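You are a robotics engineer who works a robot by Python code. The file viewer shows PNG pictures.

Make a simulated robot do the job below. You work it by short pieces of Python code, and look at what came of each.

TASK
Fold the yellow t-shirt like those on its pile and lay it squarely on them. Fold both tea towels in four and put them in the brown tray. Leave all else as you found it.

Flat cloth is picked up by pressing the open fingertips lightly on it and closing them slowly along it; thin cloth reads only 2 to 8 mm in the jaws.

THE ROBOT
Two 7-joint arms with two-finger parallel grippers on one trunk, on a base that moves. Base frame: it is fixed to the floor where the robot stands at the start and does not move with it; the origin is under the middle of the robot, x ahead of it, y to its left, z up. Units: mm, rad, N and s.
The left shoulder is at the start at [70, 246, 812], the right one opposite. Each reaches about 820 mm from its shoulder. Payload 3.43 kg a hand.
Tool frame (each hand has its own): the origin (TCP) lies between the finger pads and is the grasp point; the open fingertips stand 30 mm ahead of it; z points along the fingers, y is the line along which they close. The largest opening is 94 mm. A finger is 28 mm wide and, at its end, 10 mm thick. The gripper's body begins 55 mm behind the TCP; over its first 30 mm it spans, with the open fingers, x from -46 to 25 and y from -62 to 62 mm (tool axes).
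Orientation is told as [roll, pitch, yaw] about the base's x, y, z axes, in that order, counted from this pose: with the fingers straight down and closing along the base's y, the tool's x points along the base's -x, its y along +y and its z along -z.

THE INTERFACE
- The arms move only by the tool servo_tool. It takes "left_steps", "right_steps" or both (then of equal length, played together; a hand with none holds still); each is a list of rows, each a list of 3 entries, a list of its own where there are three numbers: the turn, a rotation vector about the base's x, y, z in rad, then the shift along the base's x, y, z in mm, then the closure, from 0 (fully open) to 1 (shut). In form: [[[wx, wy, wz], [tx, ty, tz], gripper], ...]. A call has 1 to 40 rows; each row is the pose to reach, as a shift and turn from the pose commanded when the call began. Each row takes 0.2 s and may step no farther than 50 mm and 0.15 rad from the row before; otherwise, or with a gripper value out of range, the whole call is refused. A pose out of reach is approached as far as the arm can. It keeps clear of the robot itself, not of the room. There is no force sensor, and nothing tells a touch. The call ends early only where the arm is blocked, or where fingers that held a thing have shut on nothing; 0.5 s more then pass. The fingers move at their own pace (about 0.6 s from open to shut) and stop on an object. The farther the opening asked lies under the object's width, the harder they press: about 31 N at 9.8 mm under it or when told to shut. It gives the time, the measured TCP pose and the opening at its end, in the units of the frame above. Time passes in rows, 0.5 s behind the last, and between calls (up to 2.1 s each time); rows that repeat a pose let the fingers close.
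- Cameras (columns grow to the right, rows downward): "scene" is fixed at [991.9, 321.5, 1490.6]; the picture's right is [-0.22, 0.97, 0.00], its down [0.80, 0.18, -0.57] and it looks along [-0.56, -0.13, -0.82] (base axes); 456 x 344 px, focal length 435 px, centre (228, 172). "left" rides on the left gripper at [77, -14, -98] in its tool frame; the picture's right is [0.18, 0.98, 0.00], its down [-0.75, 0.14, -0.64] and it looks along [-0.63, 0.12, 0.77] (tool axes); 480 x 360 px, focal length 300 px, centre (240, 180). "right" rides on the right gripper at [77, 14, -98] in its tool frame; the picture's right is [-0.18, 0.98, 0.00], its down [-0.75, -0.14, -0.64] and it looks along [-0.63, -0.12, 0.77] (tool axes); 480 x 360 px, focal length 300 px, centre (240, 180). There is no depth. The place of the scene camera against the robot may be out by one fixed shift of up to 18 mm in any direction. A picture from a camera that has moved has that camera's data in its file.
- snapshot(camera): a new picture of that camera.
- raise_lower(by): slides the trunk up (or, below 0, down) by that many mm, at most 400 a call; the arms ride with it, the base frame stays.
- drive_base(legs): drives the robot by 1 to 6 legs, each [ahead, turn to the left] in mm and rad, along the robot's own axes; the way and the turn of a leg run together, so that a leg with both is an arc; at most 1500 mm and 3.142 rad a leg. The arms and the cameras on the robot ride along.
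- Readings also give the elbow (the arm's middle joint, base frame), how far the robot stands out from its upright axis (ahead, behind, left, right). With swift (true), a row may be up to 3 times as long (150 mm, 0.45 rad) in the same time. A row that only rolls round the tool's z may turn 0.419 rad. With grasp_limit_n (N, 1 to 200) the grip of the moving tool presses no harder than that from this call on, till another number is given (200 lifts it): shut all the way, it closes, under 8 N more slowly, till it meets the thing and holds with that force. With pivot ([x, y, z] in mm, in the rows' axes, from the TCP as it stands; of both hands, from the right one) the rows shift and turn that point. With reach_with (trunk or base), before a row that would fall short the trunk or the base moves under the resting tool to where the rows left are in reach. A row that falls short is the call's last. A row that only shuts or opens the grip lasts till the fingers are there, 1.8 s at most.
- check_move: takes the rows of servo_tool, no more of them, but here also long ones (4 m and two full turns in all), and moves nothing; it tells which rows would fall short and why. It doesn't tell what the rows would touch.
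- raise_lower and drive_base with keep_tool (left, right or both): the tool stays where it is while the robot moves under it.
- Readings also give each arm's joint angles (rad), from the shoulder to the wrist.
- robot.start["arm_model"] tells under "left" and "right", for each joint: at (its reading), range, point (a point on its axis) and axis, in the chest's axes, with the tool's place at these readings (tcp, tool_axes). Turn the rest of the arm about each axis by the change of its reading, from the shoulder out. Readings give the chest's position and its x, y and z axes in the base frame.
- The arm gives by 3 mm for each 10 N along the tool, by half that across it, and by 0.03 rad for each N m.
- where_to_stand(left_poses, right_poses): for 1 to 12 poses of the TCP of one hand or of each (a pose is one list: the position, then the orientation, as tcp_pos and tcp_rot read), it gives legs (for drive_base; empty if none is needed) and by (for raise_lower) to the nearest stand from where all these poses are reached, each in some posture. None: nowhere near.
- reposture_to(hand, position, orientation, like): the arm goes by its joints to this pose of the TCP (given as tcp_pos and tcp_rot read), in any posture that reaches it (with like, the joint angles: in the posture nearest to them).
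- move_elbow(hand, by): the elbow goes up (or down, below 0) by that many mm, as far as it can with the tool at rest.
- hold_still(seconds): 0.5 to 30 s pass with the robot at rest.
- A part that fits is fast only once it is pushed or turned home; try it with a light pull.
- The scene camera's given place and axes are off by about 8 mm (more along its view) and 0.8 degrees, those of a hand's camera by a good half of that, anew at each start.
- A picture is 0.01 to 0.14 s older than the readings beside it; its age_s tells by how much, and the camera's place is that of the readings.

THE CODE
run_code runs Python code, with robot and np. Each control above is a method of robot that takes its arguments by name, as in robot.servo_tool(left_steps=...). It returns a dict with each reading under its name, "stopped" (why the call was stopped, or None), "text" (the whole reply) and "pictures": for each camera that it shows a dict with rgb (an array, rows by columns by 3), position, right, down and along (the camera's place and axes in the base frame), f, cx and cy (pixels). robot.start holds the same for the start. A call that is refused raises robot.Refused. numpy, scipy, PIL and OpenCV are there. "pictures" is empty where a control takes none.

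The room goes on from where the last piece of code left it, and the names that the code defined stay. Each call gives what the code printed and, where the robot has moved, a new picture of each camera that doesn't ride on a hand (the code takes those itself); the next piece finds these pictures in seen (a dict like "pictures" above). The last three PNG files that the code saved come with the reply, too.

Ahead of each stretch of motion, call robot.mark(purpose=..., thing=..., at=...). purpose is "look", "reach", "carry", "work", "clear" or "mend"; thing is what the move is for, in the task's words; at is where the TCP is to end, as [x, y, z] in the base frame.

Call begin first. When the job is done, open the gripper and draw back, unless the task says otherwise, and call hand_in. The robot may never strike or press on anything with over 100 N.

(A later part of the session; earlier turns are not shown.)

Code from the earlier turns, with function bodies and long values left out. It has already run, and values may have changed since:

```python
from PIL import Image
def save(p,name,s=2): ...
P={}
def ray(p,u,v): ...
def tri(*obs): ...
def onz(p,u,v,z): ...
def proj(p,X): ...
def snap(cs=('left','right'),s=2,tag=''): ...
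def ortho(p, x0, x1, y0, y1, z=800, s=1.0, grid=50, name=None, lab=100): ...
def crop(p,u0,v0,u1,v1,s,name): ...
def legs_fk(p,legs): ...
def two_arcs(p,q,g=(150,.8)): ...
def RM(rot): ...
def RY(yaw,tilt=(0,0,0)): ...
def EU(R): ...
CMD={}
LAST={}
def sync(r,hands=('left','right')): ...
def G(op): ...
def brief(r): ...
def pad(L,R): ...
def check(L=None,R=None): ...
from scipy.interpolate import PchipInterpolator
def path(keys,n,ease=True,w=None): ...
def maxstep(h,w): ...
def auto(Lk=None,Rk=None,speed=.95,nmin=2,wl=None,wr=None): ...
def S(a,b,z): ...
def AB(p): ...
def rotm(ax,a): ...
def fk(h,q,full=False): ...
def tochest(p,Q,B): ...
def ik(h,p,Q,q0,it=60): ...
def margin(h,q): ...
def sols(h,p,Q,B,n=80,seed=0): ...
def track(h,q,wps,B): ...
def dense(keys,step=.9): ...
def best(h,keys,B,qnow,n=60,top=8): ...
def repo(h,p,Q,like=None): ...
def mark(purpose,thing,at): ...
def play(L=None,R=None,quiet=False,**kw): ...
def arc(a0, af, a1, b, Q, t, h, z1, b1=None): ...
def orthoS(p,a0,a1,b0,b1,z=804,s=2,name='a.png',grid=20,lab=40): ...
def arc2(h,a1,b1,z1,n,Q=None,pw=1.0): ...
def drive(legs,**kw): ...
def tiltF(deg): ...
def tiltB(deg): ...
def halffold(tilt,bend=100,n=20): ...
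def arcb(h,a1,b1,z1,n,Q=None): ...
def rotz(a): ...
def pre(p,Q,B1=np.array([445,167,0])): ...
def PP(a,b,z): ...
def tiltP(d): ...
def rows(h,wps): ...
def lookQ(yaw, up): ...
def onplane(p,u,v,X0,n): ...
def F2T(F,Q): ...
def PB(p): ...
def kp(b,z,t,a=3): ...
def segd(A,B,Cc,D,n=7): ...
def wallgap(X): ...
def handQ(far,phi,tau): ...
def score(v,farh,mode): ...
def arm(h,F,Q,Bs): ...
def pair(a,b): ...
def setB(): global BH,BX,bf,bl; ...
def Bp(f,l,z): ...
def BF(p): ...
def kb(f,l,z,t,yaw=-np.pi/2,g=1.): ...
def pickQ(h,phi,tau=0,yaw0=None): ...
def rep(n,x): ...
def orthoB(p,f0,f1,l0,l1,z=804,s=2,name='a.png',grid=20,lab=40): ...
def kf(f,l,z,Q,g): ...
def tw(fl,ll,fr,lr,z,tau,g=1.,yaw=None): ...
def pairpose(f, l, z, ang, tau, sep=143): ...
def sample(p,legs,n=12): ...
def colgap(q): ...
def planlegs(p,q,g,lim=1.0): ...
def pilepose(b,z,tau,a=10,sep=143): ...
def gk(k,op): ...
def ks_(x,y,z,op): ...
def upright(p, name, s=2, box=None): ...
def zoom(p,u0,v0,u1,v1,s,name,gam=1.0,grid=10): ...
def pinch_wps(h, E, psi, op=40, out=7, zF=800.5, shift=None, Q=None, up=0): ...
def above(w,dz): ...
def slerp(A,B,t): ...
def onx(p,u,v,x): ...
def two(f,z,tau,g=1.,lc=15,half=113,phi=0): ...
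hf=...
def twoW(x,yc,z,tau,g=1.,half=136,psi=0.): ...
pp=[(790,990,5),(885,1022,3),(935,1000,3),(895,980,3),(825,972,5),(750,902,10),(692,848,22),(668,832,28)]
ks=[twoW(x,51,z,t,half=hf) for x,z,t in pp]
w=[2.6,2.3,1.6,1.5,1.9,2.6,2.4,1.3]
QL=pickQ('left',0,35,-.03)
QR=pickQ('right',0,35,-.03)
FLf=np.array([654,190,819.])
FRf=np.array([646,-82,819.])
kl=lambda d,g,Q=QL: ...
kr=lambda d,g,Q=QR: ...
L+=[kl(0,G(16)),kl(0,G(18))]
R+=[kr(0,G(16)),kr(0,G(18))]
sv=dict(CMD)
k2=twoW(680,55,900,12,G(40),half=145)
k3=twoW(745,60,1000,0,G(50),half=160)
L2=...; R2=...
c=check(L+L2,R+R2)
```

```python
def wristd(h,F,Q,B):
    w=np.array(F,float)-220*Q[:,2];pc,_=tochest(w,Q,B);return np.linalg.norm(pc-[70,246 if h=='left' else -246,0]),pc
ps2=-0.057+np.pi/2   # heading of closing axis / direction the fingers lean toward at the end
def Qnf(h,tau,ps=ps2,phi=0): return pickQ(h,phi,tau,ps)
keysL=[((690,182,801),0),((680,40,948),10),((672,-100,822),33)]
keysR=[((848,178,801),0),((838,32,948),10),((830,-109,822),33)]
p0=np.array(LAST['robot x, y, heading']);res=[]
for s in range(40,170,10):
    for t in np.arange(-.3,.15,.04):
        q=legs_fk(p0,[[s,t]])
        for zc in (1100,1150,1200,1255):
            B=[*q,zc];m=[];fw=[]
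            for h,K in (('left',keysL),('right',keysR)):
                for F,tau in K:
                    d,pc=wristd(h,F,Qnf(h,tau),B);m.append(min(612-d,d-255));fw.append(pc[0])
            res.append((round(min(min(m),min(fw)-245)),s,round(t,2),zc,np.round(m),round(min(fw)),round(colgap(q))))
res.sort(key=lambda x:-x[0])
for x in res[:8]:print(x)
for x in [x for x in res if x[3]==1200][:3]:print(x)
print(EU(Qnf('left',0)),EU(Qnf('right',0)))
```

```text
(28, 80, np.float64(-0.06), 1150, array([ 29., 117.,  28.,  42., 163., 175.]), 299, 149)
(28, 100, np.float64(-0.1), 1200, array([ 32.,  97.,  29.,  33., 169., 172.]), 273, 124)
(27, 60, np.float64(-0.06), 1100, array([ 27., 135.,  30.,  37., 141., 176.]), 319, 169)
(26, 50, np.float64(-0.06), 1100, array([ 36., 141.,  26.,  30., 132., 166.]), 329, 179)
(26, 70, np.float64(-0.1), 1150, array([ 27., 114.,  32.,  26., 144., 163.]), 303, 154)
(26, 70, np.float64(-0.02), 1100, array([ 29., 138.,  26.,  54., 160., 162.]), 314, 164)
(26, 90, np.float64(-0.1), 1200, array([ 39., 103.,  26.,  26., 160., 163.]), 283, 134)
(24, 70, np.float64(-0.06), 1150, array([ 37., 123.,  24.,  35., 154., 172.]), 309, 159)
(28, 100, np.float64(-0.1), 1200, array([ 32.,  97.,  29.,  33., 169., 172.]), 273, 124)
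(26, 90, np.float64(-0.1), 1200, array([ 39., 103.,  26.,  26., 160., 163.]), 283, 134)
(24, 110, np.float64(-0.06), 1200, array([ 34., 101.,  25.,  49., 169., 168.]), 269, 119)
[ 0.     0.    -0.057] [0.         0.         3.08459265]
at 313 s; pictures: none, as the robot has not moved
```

```python
p0=np.array(LAST['robot x, y, heading']);legs=[[80,-.06]]
assert min(colgap(q) for q in sample(p0,legs,6))>100
mark('reach','teal tea towel',[848,185,900])
r=drive(legs)
r=robot.raise_lower(by=-100);sync(r);setB();brief(r)
QLn=Qnf('left',0);QRn=Qnf('right',0)
pl,Ql,_=CMD['left'];pr,Qr,_=CMD['right']
Lk=[(np.array([712,195,925.]),slerp(Ql,QLn,.6),G(48)),(np.array([690,192,905.]),QLn,G(46))]
Rk=[(np.array([868,50,925.]),slerp(Qr,QRn,.6),G(44)),(np.array([848,184,905.]),QRn,G(40))]
L,R=auto(Lk,Rk,speed=.9,wl=[3,2],wr=[3,2]);print(len(L),min(np.linalg.norm(a[0]-b[0]) for a,b in zip(L,R)));c=check(L,R)
if 'short' not in c['text']:
    r=play(L,R);snap(['left','right','scene'],tag='t15')
    a=ortho(P['leftt15'],620,890,130,250,806,3,grid=10,lab=20);b=ortho(P['rightt15'],620,890,130,250,806,3,grid=10,lab=20)
    Image.fromarray(np.hstack([a,b])).save('scene.png')
```

```text
left [831.0, 186.2, 1030.9] [-0.002, -0.003, -1.634] op 50.4 q [1.888, 0.817, 1.119, 2.03, -1.018, -1.525, 0.07] el [708.0, 483.0, 1312.0]
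right [811.3, -132.3, 1031.2] [-0.004, -0.002, 1.511] op 48.7 q [1.435, 0.867, 1.618, 1.976, -1.07, -1.883, 0.087] el [607.0, -398.0, 1229.0]
t 314.4 base [377.8, 78.4, -0.108] chest z 1255.7 stopped None
left [833.7, 185.4, 930.6] [-0.004, -0.003, -1.634] op 50.4 q [1.885, 0.819, 1.126, 2.03, -1.016, -1.531, 0.073] el [708.0, 484.0, 1211.0]
right [814.0, -133.2, 931.0] [-0.002, -0.002, 1.51] op 48.7 q [1.435, 0.869, 1.623, 1.977, -1.068, -1.888, 0.091] el [607.0, -398.0, 1129.0]
t 316.3 base [377.9, 78.4, -0.108] chest z 1155.4 stopped None
15 158.20240200452065
every row is in reach
left [689.8, 192.4, 904.2] [0.002, 0.002, -0.054] op 47.2 q [2.101, 0.829, 0.84, 2.51, -1.248, -1.3, 1.979] el [690.0, 491.0, 1247.0]
right [847.4, 184.3, 903.6] [0.0, 0.002, 3.091] op 39.7 q [1.292, -0.206, 1.714, 1.131, -1.246, -1.995, -1.234] el [699.0, -117.0, 1084.0]
t 319.9 base [377.9, 78.4, -0.108] chest z 1156.2 stopped None
at 320 s; pictures: scene, left.png, right.png, scene.png
```

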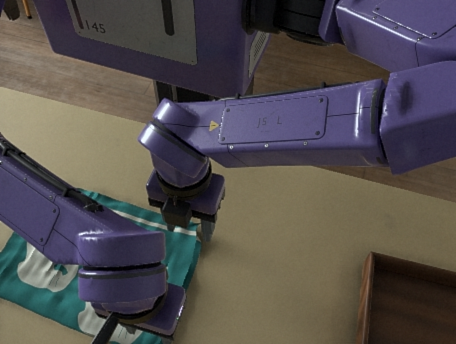

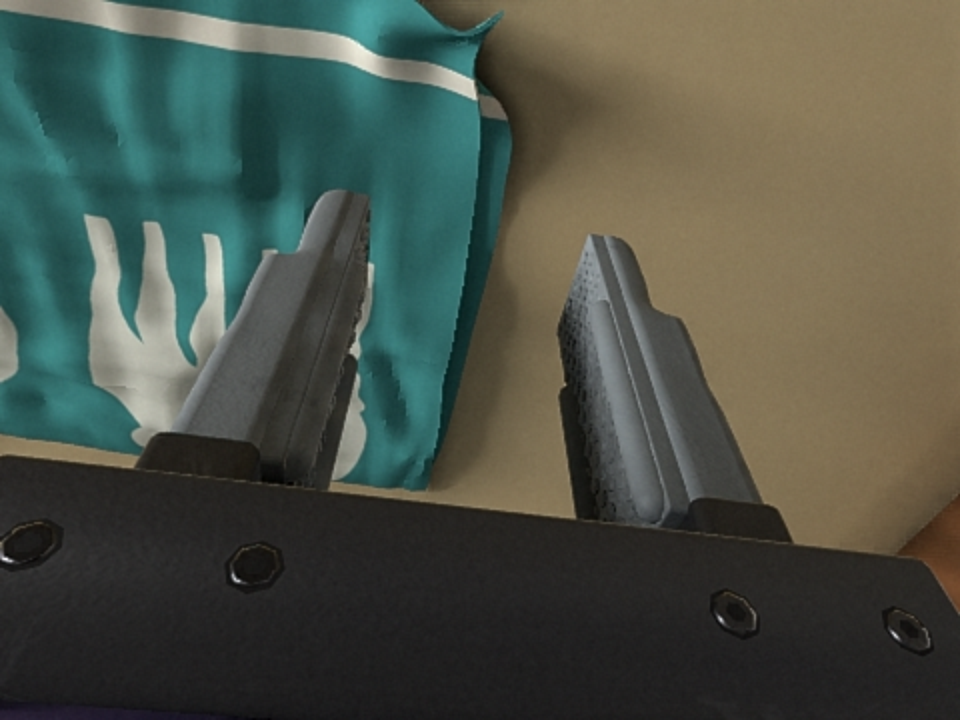

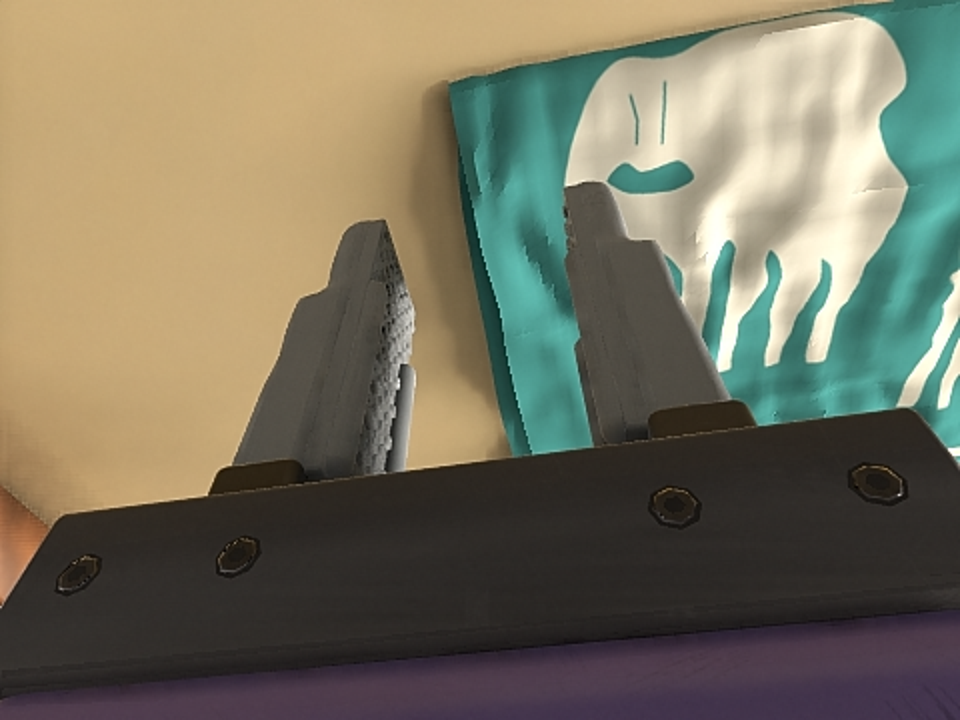

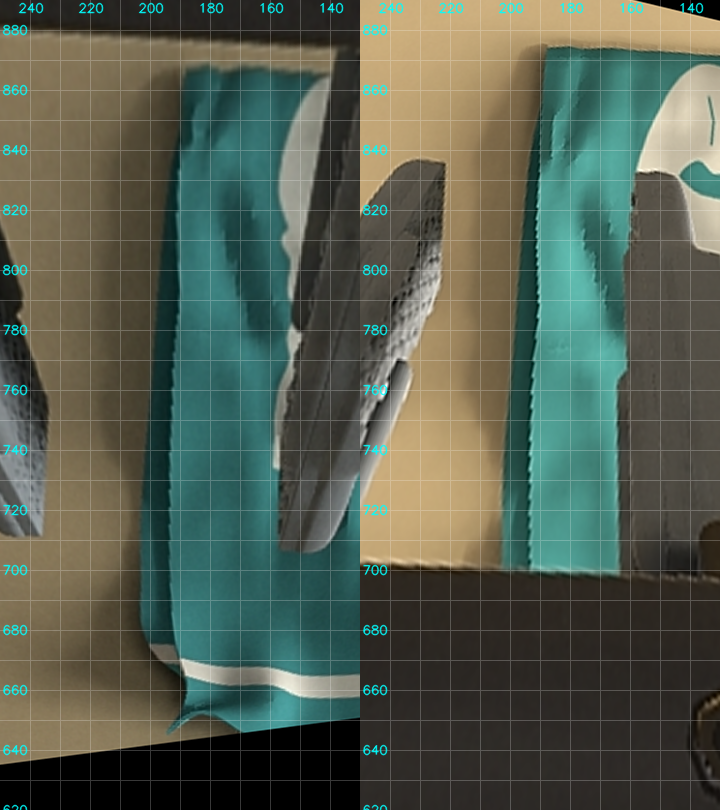

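```python
inw=ps2+np.pi
WL=pinch_wps('left',(693,203),inw,46,out=6,Q=QLn);WR=pinch_wps('right',(852,191),inw,40,out=7,Q=QRn)
L,R=auto([WL[0]],[WR[0]],speed=.5);L+=WL;R+=WR
c=check(L,R)
def kF(h,F,tau,g=1.,ps=None):
    Q=Qnf(h,tau,ps2 if ps is None else ps);return (F2T(np.array(F,float),Q),Q,g)
if 'short' not in c['text']:
    mark('reach','teal tea towel',WR[-1][0]);r=play(L,R)
    if min(r['left_opening'],r['right_opening'])>1.5:
        FL0=CMD['left'][0]-[0,0,30];FR0=CMD['right'][0]-[0,0,30];print(FL0,FR0)
        FL1=np.array([673,-97,822.]);FR1=np.array([833,-110,822.])
        def along(F0,F1,t,z): X=F0+(F1-F0)*t;X[2]=z;return X
        pp=[(.08,850,0),(.28,915,0),(.5,942,4),(.68,897,14),(.83,860,25)]
        Lk=[kF('left',along(FL0,FL1,t,z),ta) for t,z,ta in pp];Rk=[kF('right',along(FR0,FR1,t,z),ta) for t,z,ta in pp]
        L,R=auto(Lk,Rk,speed=.65);print(len(L));c=check(L,R)
        if 'short' not in c['text']:
            mark('work','teal tea towel',FR1+[0,0,26]);r=play(L,R)
    snap(['left','right','scene'],tag='t16')
    a=ortho(P['leftt16'],600,890,-160,100,806,2.4,grid=20,lab=40);b=ortho(P['rightt16'],600,890,-160,100,806,2.4,grid=20,lab=40)
    Image.fromarray(np.hstack([a,b])).save('scene.png')
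```

```text
every row is in reach
left [690.2, 170.7, 831.9] [-0.003, 0.002, -0.058] op 4.6 q [1.861, 0.661, 0.812, 2.374, -1.517, -1.182, 2.079] el [731.0, 449.0, 1206.0]
right [849.2, 167.5, 832.5] [0.002, 0.004, 3.089] op 6.3 q [1.178, -0.168, 1.646, 1.101, -1.4, -1.838, -1.354] el [690.0, -126.0, 1051.0]
t 322.7 base [377.9, 78.4, -0.108] chest z 1156.6 stopped None
[691.1200184  170.05359399 800.5       ] [850.51880237 165.04222557 800.5       ]
14
every row is in reach
left [675.1, -63.3, 886.6] [0.433, 0.0, -0.052] op 3.1 q [1.696, -0.335, 1.208, 1.45, -0.656, -1.969, 2.417] el [725.0, 165.0, 1180.0]
right [835.7, -75.2, 885.9] [-0.433, -0.004, 3.089] op 5.9 q [0.883, 0.782, 2.1, 1.866, -1.243, -1.646, -1.787] el [584.0, -379.0, 1026.0]
t 327.0 base [377.9, 78.4, -0.108] chest z 1156.7 stopped None
at 327 s; pictures: scene, left.png, right.png, scene.png
```

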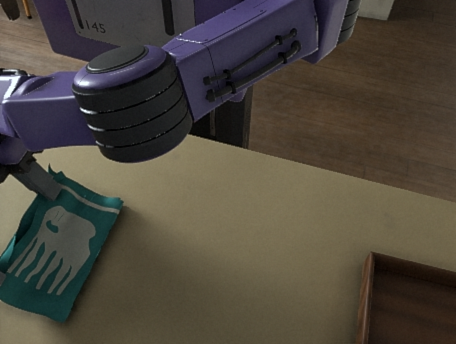

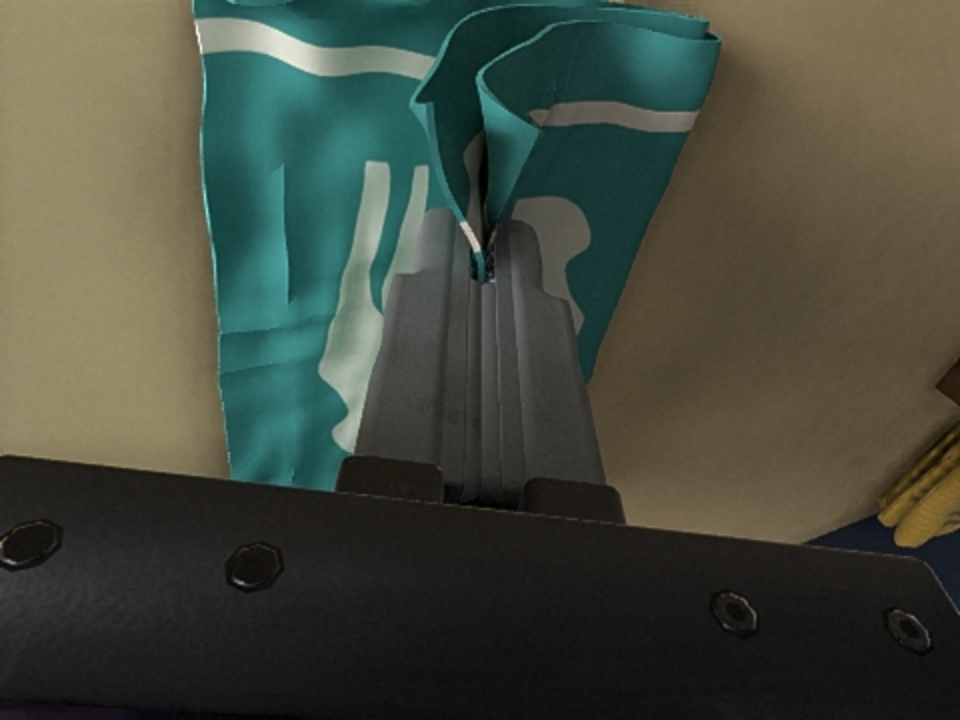

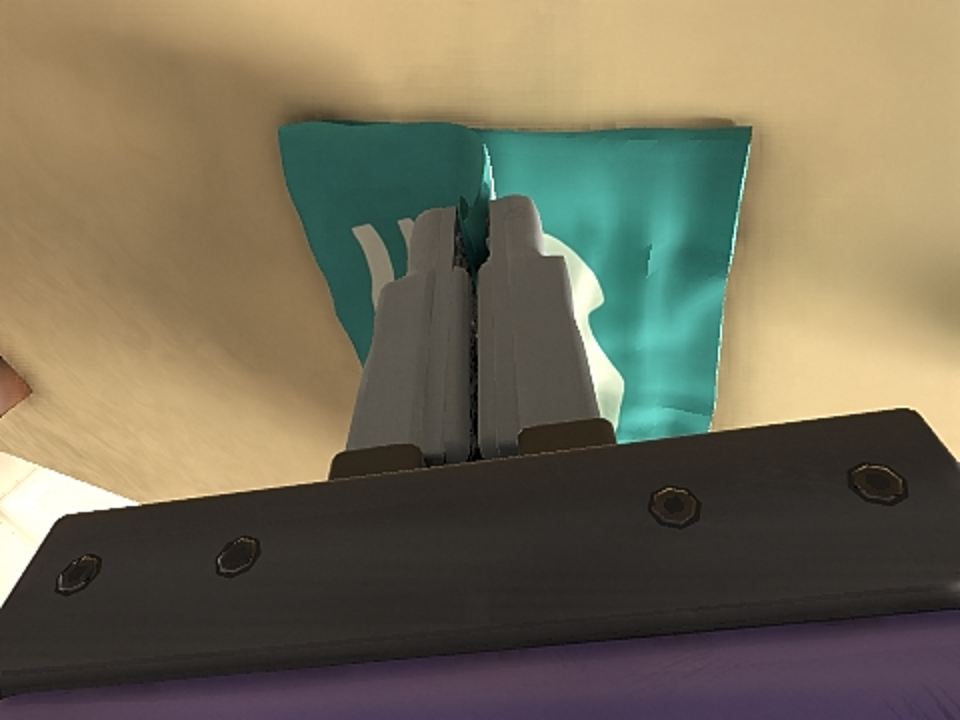

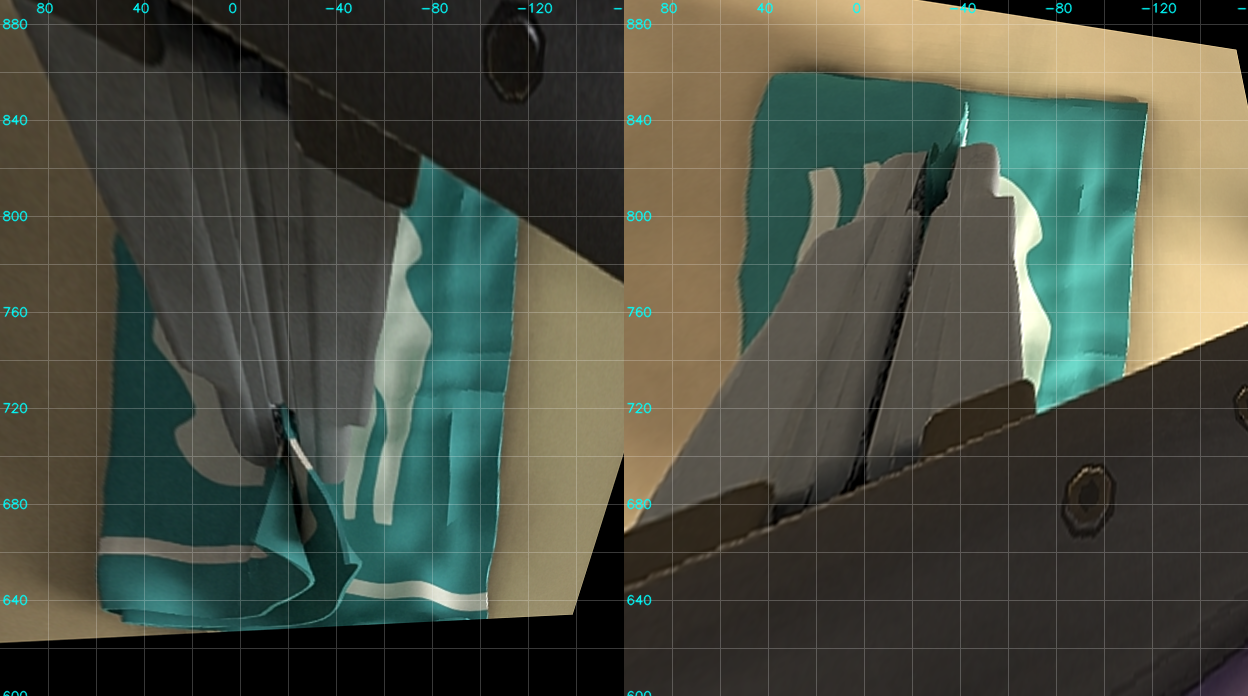

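```python
FL1=np.array([671,-91,824.]);FR1=np.array([830,-100,824.])
L,R=auto([kF('left',FL1+[1,18,14],31),kF('left',FL1,34)],[kF('right',FR1+[1,18,14],31),kF('right',FR1,34)],speed=.45)
L+=[kF('left',FL1,34,G(18)),kF('left',FL1,34,G(20))];R+=[kF('right',FR1,34,G(20)),kF('right',FR1,34,G(22))]
sv=dict(CMD);CMD['left']=L[-1];CMD['right']=R[-1]
d1=np.array([0,-15,28]);
L2,R2=auto([kF('left',FL1+d1,30,G(28)),kF('left',(672,-60,900),12,G(45)),kF('left',(672,0,925),0,G(50))],[kF('right',FR1+d1,30,G(28)),kF('right',(834,-70,900),12,G(45)),kF('right',(838,-10,925),0,G(50))],speed=.9,wl=[1.5,3,2],wr=[1.5,3,2]);CMD.update(sv)
c=check(L+L2,R+R2)
if 'short' not in c['text']:
    r=play(L,R,quiet=True)
    mark('clear','teal tea towel',R2[-1][0]);r=play(L2,R2)
    snap(['left','right','scene'],tag='t17')
    a=ortho(P['leftt17'],600,890,-160,100,810,2.4,grid=20,lab=40);b=ortho(P['rightt17'],600,890,-160,100,810,2.4,grid=20,lab=40)
    Image.fromarray(np.hstack([a,b])).save('scene.png')
```

```text
left hand would fall short: row 2, 3, 4, 5, 6, 7, 8 (row 2: the arm would meet the robot's body; short by 5.0 mm and 0.017 rad; another posture of the arm reaches the last pose; with reach_with the robot looks for a place from which the rows are in reach)
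at 327 s; pictures: scene
```

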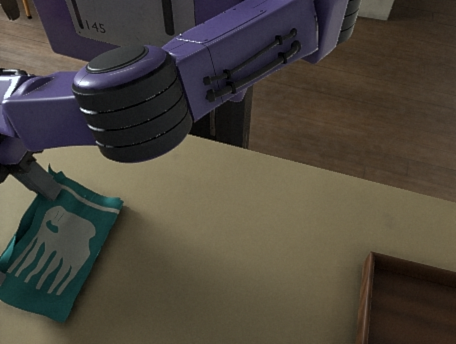

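```python
def plan2(tl,tr=32):
    L,R=auto([kF('left',FL1+[1,18,14],(25+tl)/2),kF('left',FL1,tl)],[kF('right',FR1+[1,18,14],30),kF('right',FR1,tr)],speed=.45)
    L+=[kF('left',FL1,tl,G(18)),kF('left',FL1,tl,G(20))];R+=[kF('right',FR1,tr,G(20)),kF('right',FR1,tr,G(22))]
    sv=dict(CMD);CMD['left']=L[-1];CMD['right']=R[-1]
    d1=np.array([0,-14,28]);
    L2,R2=auto([kF('left',FL1+d1,tl-6,G(28)),kF('left',(672,-60,900),8,G(45)),kF('left',(672,0,925),0,G(50))],[kF('right',FR1+d1,tr-4,G(28)),kF('right',(834,-70,900),12,G(45)),kF('right',(838,-10,925),0,G(50))],speed=.9,wl=[1.5,3,2],wr=[1.5,3,2]);CMD.update(sv)
    return L,R,L2,R2
for tl in (28,24,20,16):
    L,R,L2,R2=plan2(tl);c=check(L+L2,R+R2)
    if 'short' not in c['text']: break
print(tl)
if 'short' not in c['text']:
    mark('work','teal tea towel',R[-1][0]);r=play(L,R,quiet=True)
    mark('clear','teal tea towel',R2[-1][0]);r=play(L2,R2)
    snap(['left','right','scene'],tag='t17')
    a=ortho(P['leftt17'],600,890,-160,100,810,2.4,grid=20,lab=40);b=ortho(P['rightt17'],600,890,-160,100,810,2.4,grid=20,lab=40)
    Image.fromarray(np.hstack([a,b])).save('scene.png')
```

```text
left hand would fall short: row 2, 3, 4, 5, 6 (row 2: the arm would meet the robot's body; short by 5.0 mm and 0.0 rad; another posture of the arm reaches the last pose; with reach_with the robot looks for a place from which the rows are in reach)
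left hand would fall short: row 3, 4, 5 (row 3: the arm would meet the robot's body; short by 11.0 mm and 0.0 rad; another posture of the arm reaches the last pose; with reach_with the robot looks for a place from which the rows are in reach)
every row is in reach
20
left [672.1, 0.6, 954.6] [-0.002, -0.003, -0.058] op 48.3 q [1.71, 0.223, 1.443, 2.077, -0.981, -1.707, 2.414] el [766.0, 319.0, 1193.0]
right [837.8, -9.0, 954.0] [0.003, 0.0, 3.082] op 50.8 q [1.361, 0.447, 1.765, 1.751, -1.018, -2.11, -1.196] el [679.0, -302.0, 1105.0]
t 331.0 base [377.9, 78.4, -0.108] chest z 1156.1 stopped None
at 331 s; pictures: scene, left.png, right.png, scene.png
```

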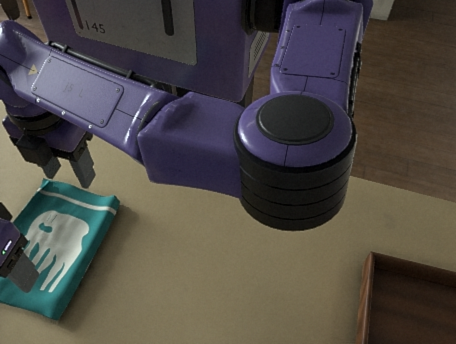

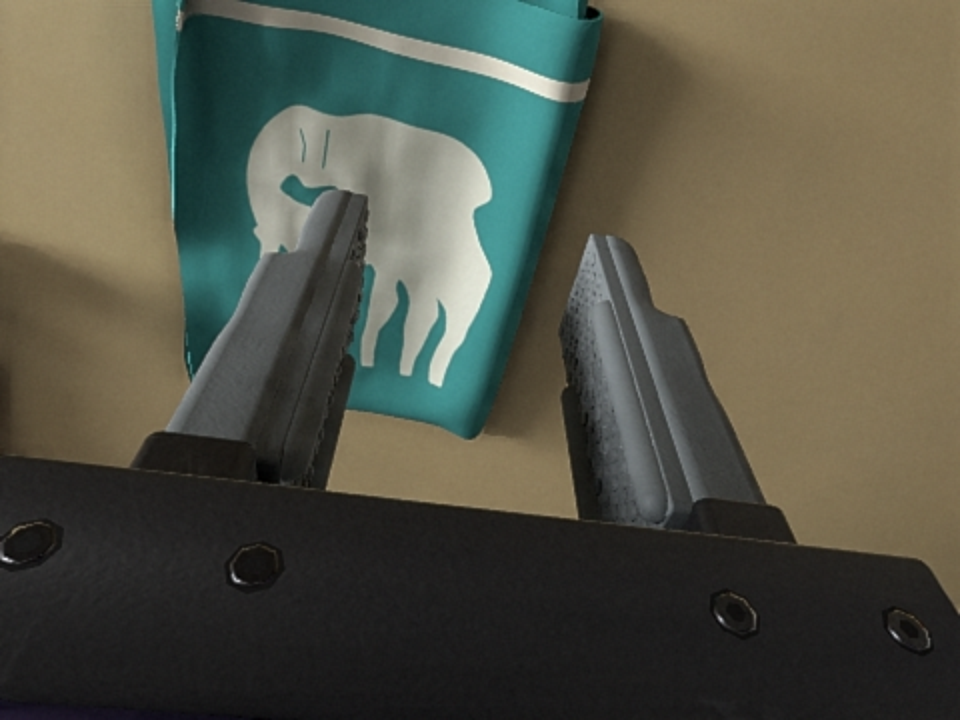

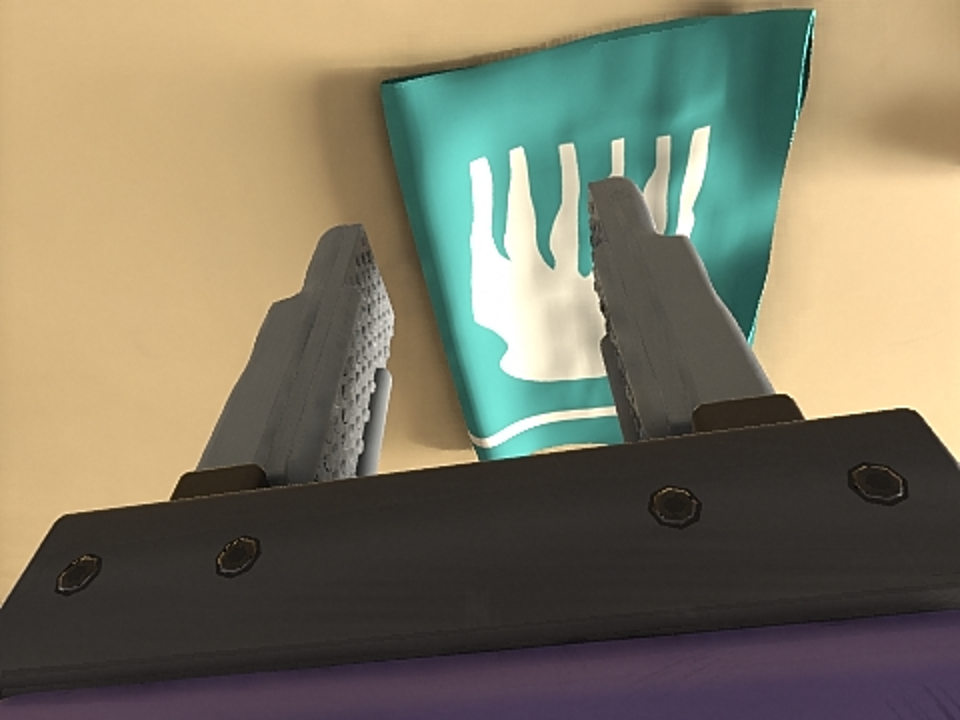

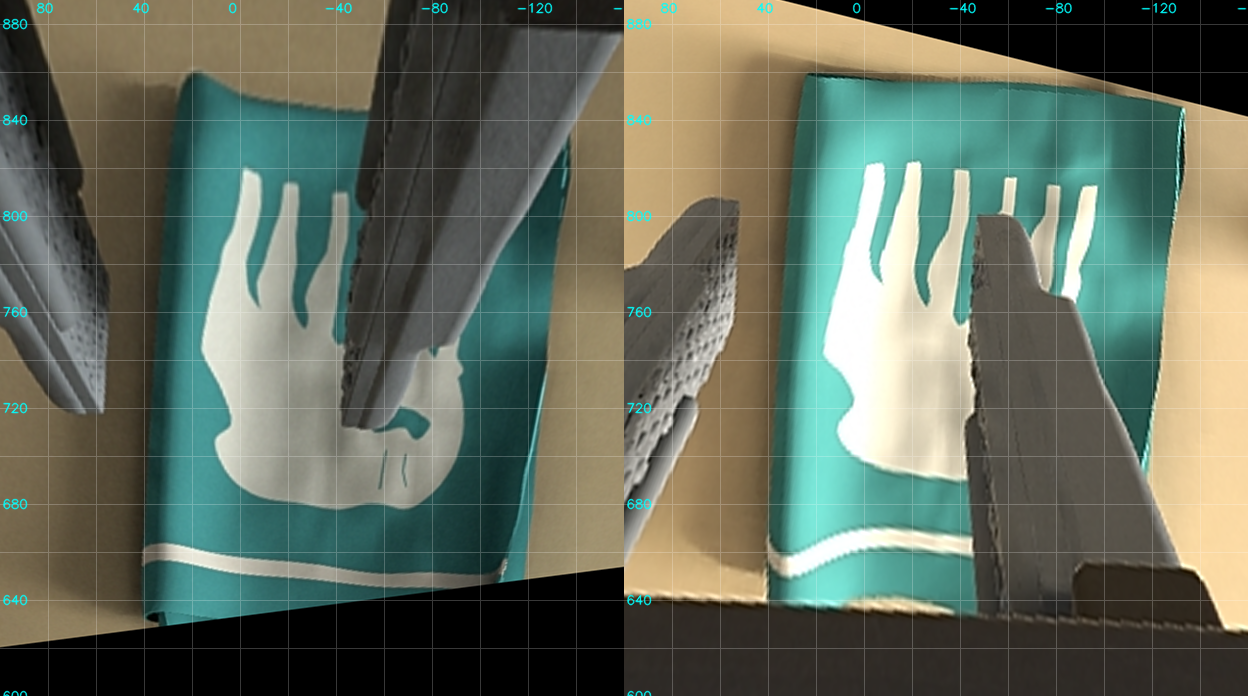

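```python
s=P['scenet17']
zoom(s,20,165,130,235,9,'a.png',.6)
ortho(s,590,890,-160,100,810,2.6,grid=20,lab=40,name='b.png')
# stored views of the tray
for k,p in P.items():
    o=[]
    for X in [(631,464,843),(924,464,843),(924,825,843),(631,825,843)]:
        d=np.array(X)-p['position'];z=d@p['along'];u,v=proj(p,X)
        o.append(int(z>0 and 0<u<480 and 0<v<235))
    if sum(o)>=3 and 'scene' not in k: print(k,o,np.round(p['position']))
zoom(s,345,240,456,344,8,'c.png',.55)
```

```text
left1 [1, 1, 1, 1] [ 404.  326. 1472.]
right24 [1, 1, 1, 1] [ 761. -230. 1121.]
right25 [1, 1, 1, 1] [ 761. -230. 1121.]
right26 [1, 1, 1, 1] [ 760. -230. 1121.]
right27 [1, 1, 1, 1] [ 760. -230. 1121.]
right28 [1, 1, 1, 1] [ 760. -230. 1121.]
right29 [1, 1, 1, 1] [ 616. -340. 1156.]
right30 [1, 1, 1, 1] [ 372. -276. 1156.]
at 331 s; pictures: a.png, b.png, c.png
```

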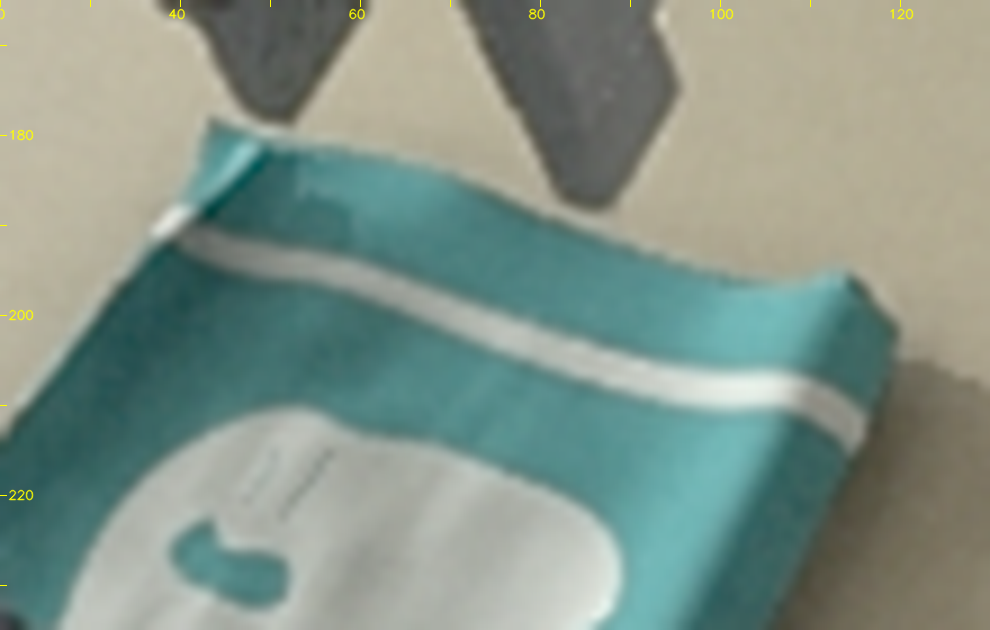

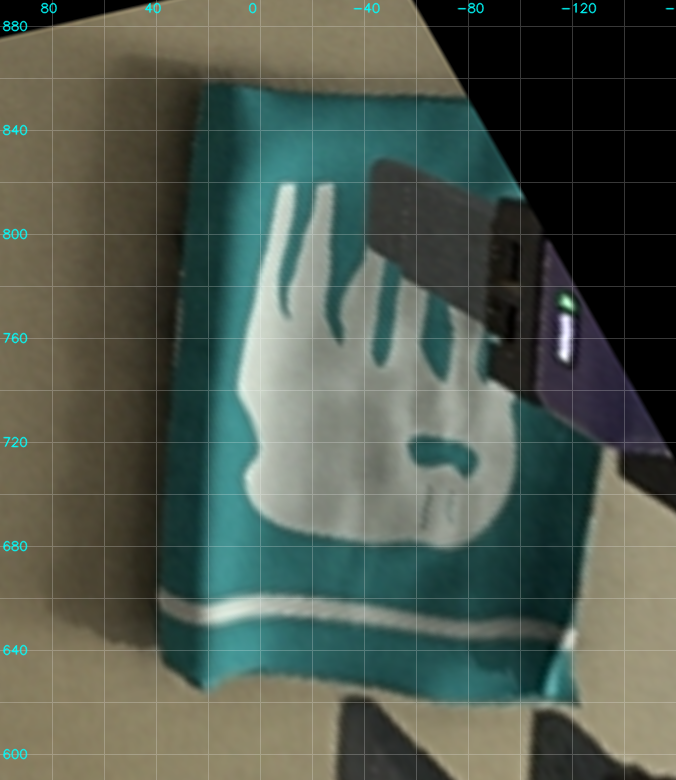

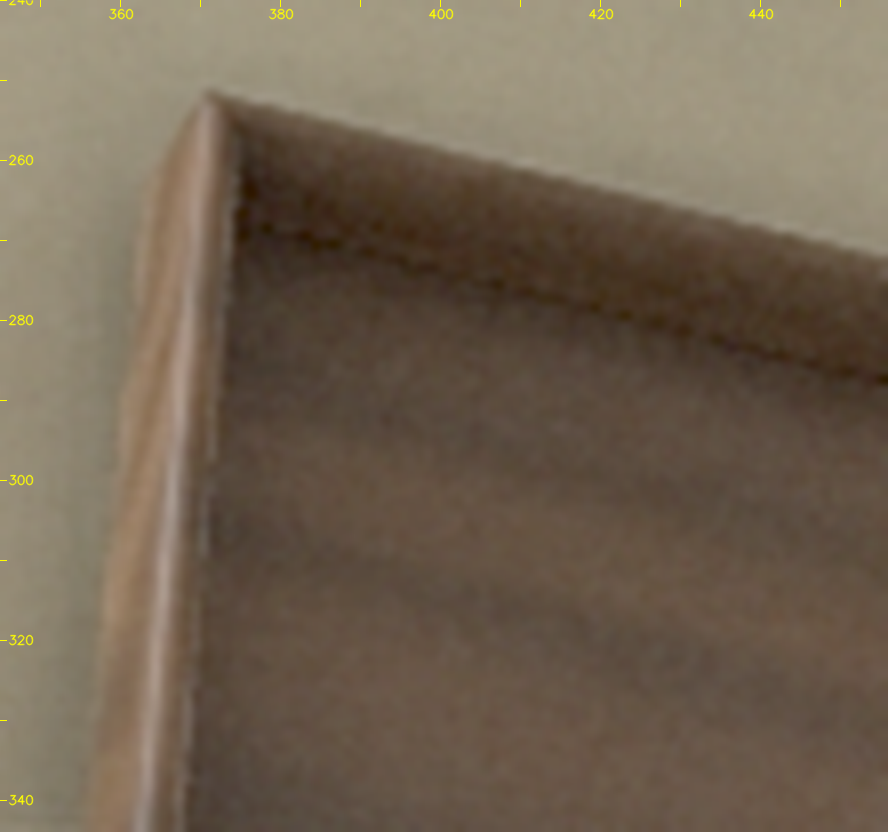

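```python
a=ortho(P['left1'],590,970,420,870,843,1.5,grid=20,lab=40);b=ortho(P['right24'],590,970,420,870,843,1.5,grid=20,lab=40)
Image.fromarray(np.hstack([a,b])).save('a.png')
a=ortho(P['scenet17'],590,970,420,870,843,1.5,grid=20,lab=40);b=ortho(P['rightn0'],590,970,420,870,843,1.5,grid=20,lab=40)
Image.fromarray(np.hstack([(255*(a/255)**.6).astype('u1'),b])).save('b.png')
s=P['scenet17']
for uv in [(371,252),(456,272),(363,343),(368,343)]: print(uv,onz(s,*uv,843).round())
for uv in [(375,268),(456,287.5)]: print(uv,onz(s,*uv,806).round(),onz(s,*uv,810).round())
for uv in [(362,270),(356,343)]: print(uv,onz(s,*uv,802).round())
```

```text
(371, 252) [651. 479. 843.]
(456, 272) [655. 611. 843.]
(363, 343) [796. 474. 843.]
(368, 343) [794. 481. 843.]
(375, 268) [659. 496. 806.] [661. 495. 810.]
(456, 287.5) [664. 625. 806.] [666. 623. 810.]
(362, 270) [666. 476. 802.]
(356, 343) [786. 473. 802.]
at 331 s; pictures: a.png, b.png
```

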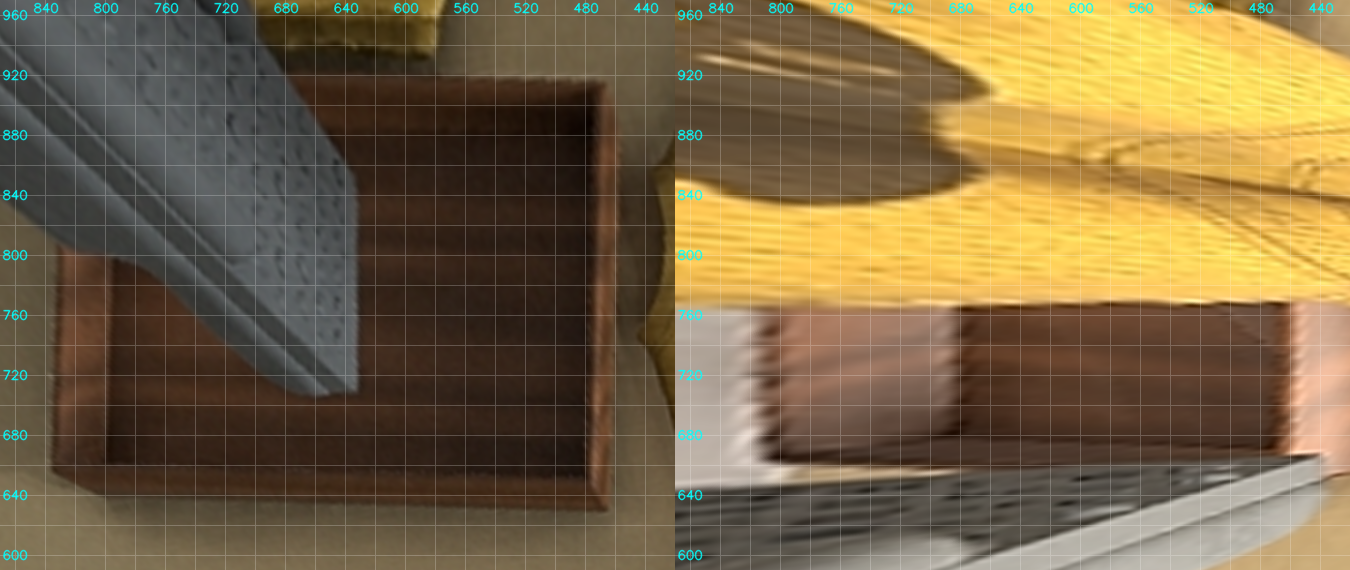

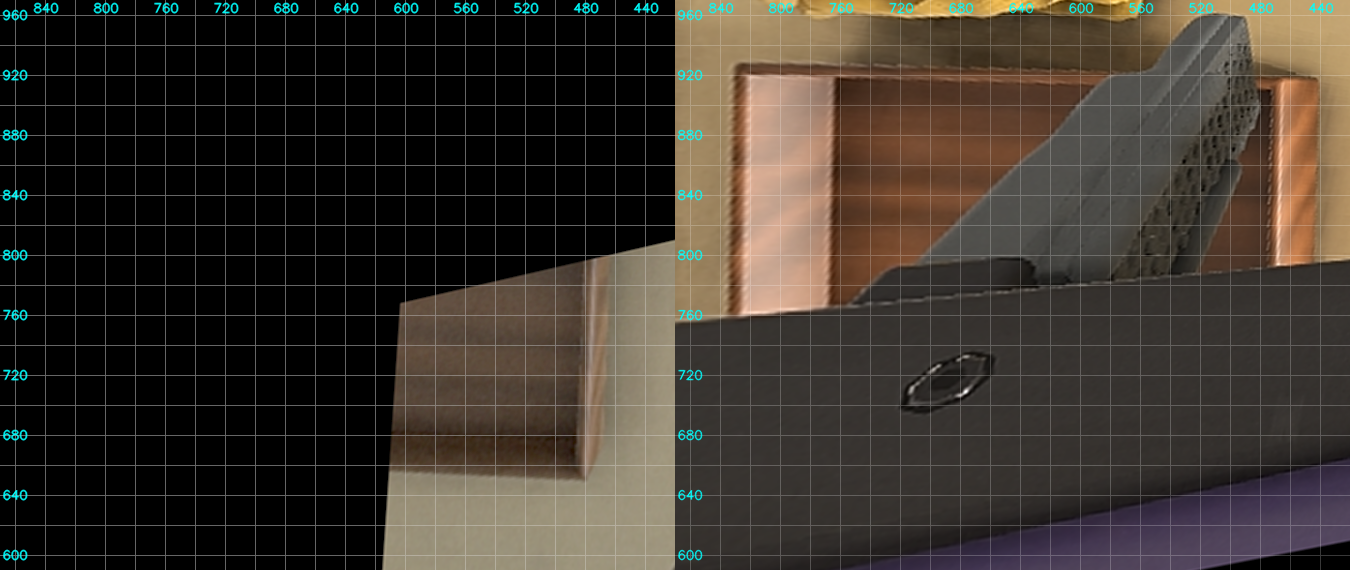

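```python
ps3=-0.087+np.pi/2
QLn=Qnf('left',0,ps3);QRn=Qnf('right',0,ps3)
WL=pinch_wps('left',(660,40),ps3+np.pi,38,out=7,zF=801.5,Q=QLn);WR=pinch_wps('right',(836,25),ps3+np.pi,38,out=7,zF=801.5,Q=QRn)
L,R=auto([above(WL[0],50),WL[0]],[above(WR[0],50),WR[0]],speed=.55);L+=WL;R+=WR
c=check(L,R)
if 'short' not in c['text']:
    mark('reach','teal tea towel',WR[-1][0]);r=play(L,R)
    snap(['left','right'],tag='t18')
    sep=np.linalg.norm(CMD['left'][0]-CMD['right'][0]);print(sep)
def pair(C,psi,tau,sep,g=1.,taul=None):
    n=np.array([-np.sin(psi),np.cos(psi),0]);C=np.array(C,float)
    QL=pickQ('left',0,tau if taul is None else taul,psi);QR=pickQ('right',0,tau,psi)
    return (F2T(C+sep/2*n,QL),QL,g),(F2T(C-sep/2*n,QR),QR,g)
# stand for the tray
psT=-0.03+np.pi/2
KT=[((787,500,985),0),((790,565,900),-10),((792,632,826),-28)]
res=[]
for x in range(240,380,20):
  for y in range(200,420,20):
    for t in (.4,.5,.6,.7,.8):
        q=np.array([x,y,t]);B=[*q,1156];m=[]
        for C,ta in KT:
            for h,k in zip(('left','right'),pair(C,psT,ta,sep)):
                d,pc=wristd(h,k[0]+30*k[1][:,2],k[1],B);m.append(min(612-d,d-255))
        if colgap(q)>60: res.append((round(min(min(m),45)),-y,x,t,np.round(m),round(colgap(q))))
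res.sort(key=lambda x:(-x[0],-x[1],x[2]))
for x in res[:8]:print(x)
```

```text
every row is in reach
left [657.0, 17.6, 835.0] [0.002, -0.003, -0.084] op 8.6 q [1.47, 0.225, 1.241, 2.063, -1.372, -1.566, 2.377] el [765.0, 321.0, 1118.0]
right [832.2, 4.0, 834.1] [-0.002, 0.003, 3.061] op 4.8 q [1.122, 0.398, 1.705, 1.658, -1.379, -1.892, -1.33] el [664.0, -287.0, 1039.1]
t 334.2 base [377.9, 78.4, -0.108] chest z 1156.2 stopped None
176.63804799646084
(45, -400, 360, 0.8, array([128., 111., 140., 174., 105.,  52.]), 63)
(41, -400, 340, 0.8, array([109., 127., 120., 161.,  86.,  41.]), 83)
(36, -380, 360, 0.8, array([133., 124., 140., 159., 100.,  36.]), 62)
(30, -400, 320, 0.8, array([ 89., 144., 100., 146.,  67.,  30.]), 103)
(28, -400, 360, 0.7, array([147., 135., 162., 149., 129.,  28.]), 78)
(25, -380, 340, 0.8, array([113., 139., 120., 146.,  81.,  25.]), 81)
(19, -360, 360, 0.8, array([136., 137., 139., 144.,  94.,  19.]), 60)
(18, -400, 300, 0.8, array([ 70., 161.,  80., 132.,  48.,  18.]), 123)
at 334 s; pictures: scene, left.png, right.png
```

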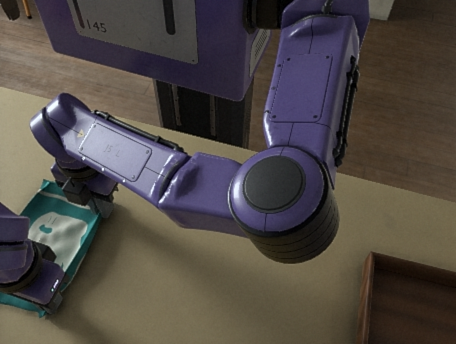

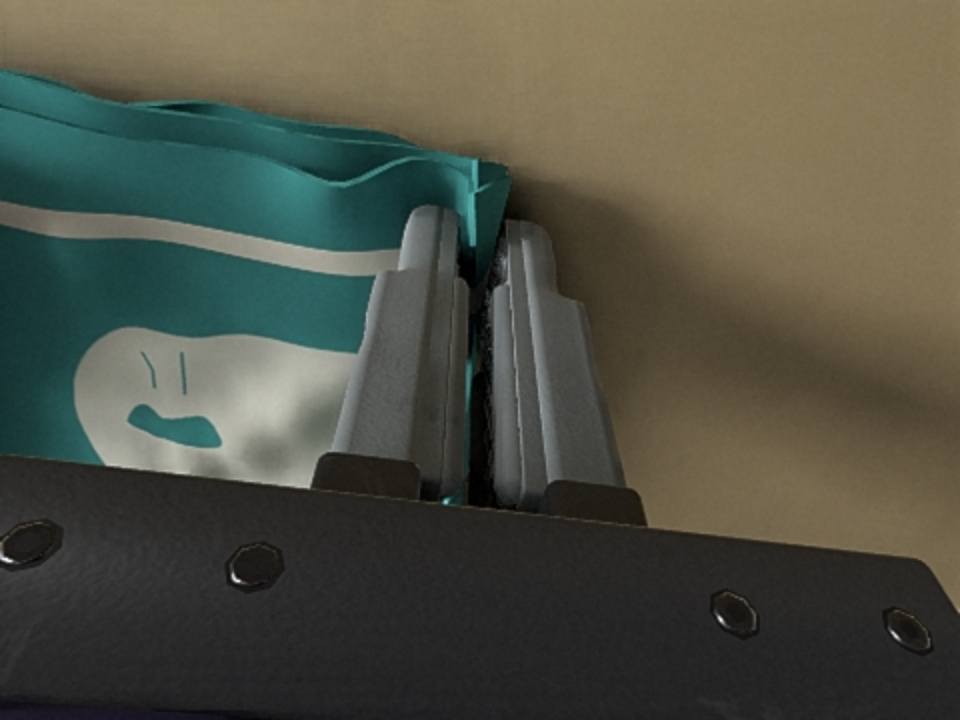

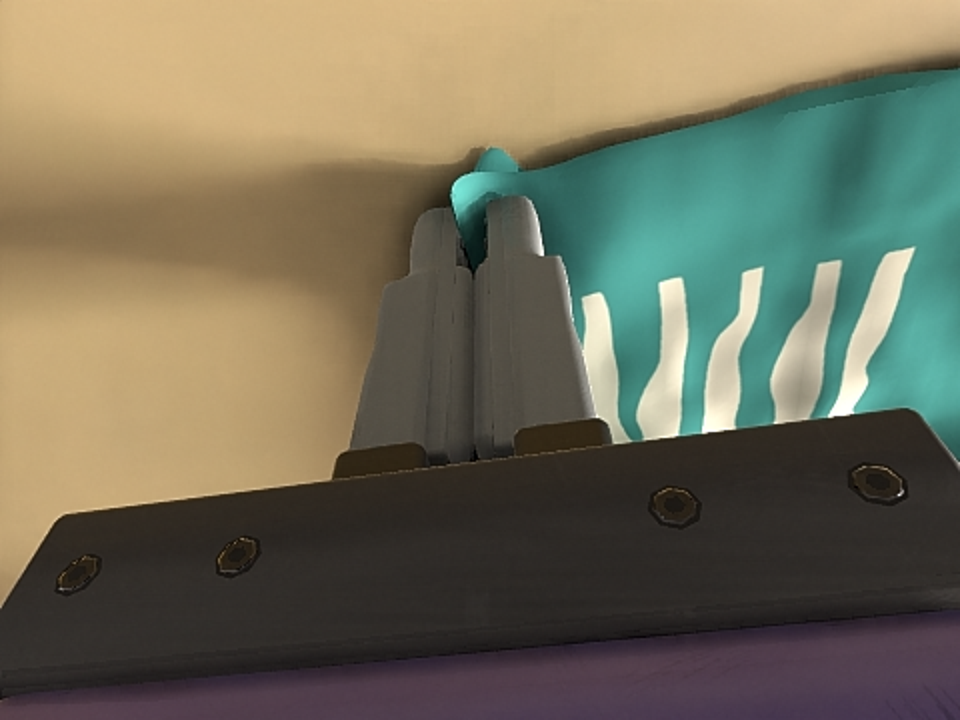

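```python
GOAL=np.array([345,395,.75])
def toNow(C,psi,goal):
    v=rotz(-goal[2])@(np.array(C,float)-[goal[0],goal[1],0]);return Bp(v[0],v[1],v[2]),psi-goal[2]+BH
C0=(CMD['left'][0]+CMD['right'][0])/2-[0,0,30]
C2,psi2=toNow((787,520,1045),psT,GOAL);print(C0,C2,psi2)
ks=[pair(C0+[0,-12,60],ps3,0,sep),pair(C0+[0,-45,165],ps3-.12,0,sep),pair(C2,psi2,0,sep+1)]
w=[2,3,4.5]
L,R=auto([k[0] for k in ks],[k[1] for k in ks],speed=.7,wl=w,wr=w);print(len(L),[round(np.linalg.norm(a[0]-b[0])) for a,b in zip(L,R)])
def pairpath(keys,w,sep,speed=.7,g=1.):
    # keys: (C,psi,tau) incl. the start; keeps the two hands a fixed way apart
    K=np.array([[*k[0],k[1],k[2]] for k in keys],float);t=np.r_[0,np.cumsum(w)]/np.sum(w)
    f=PchipInterpolator(t,K)
    for n in range(2,41):
        s=np.arange(1,n+1)/n;s=np.clip(.55*s+.45*(3*s**2-2*s**3),0,1)
        W=[pair(v[:3],v[3],v[4],sep,g) for v in f(s)]
        L=[x[0] for x in W];R=[x[1] for x in W]
        if max(maxstep('left',L),maxstep('right',R))<=speed: return L,R
    raise Exception('too long')
L,R=pairpath([(C0,ps3,0),(C0+[0,-12,60],ps3,0),(C0+[0,-45,165],ps3-.12,0),(C2,psi2,0)],w,sep);print(len(L))
c=check(L,R)
if 'short' not in c['text']:
    mark('carry','teal tea towel',[870,630,855]);r=play(L,R)
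    snap(['left','right','scene'],tag='t19')
def clearcheck(legs,verbose=False):
    setB();p0=np.array(LAST['robot x, y, heading'])
    pts={k:np.array([(np.array(LAST[k])-BX)@bf,(np.array(LAST[k])-BX)@bl,LAST[k][2]]) for k in ['left_tcp_pos','left_elbow','right_tcp_pos','right_elbow']}
    pts['lsh']=np.array([70,246,1150.])
    S_=sample(p0,legs,10);cg=min(colgap(q) for q in S_)
    wg={k:round(float(min(wallgap(np.r_[q[:2],0]+rotz(q[2])@v) for q in S_))) for k,v in pts.items()}
    ymin=min((np.r_[q[:2],0]+rotz(q[2])@v)[1] for q in S_ for v in pts.values())
    print('end',S_[-1].round(2),'col',round(cg),wg,'ymin',round(ymin));return cg,min(wg.values())
legs=[[-290,0],[-40,.86],[405,0]];clearcheck(legs)
```

```text
[745.91463302   8.59077072 801.5       ] [ 763.45026745 -175.59850612 1045.        ] 0.6805698021079365
17 [177, 177, 177, 177, 177, 177, 176, 176, 177, 176, 173, 171, 170, 170, 171, 174, 178]
17
every row is in reach
left [707.9, -107.0, 1074.0] [-0.004, 0.004, -0.887] op 6.3 q [1.752, -0.113, 1.73, 1.525, -0.661, -2.121, 1.618] el [747.0, 223.0, 1211.0]
right [819.0, -244.6, 1074.2] [-0.002, -0.004, 2.255] op 4.4 q [1.728, 1.089, 1.696, 1.883, -0.6, -2.258, -0.735] el [553.0, -433.0, 1184.0]
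t 338.2 base [377.9, 78.4, -0.108] chest z 1155.3 stopped None
end [348.59 374.04   0.75] col 80 {'left_tcp_pos': 458, 'left_elbow': 247, 'right_tcp_pos': 298, 'right_elbow': 306, 'lsh': 409} ymin -429
at 340 s; pictures: scene, left.png, right.png, scene.png
```

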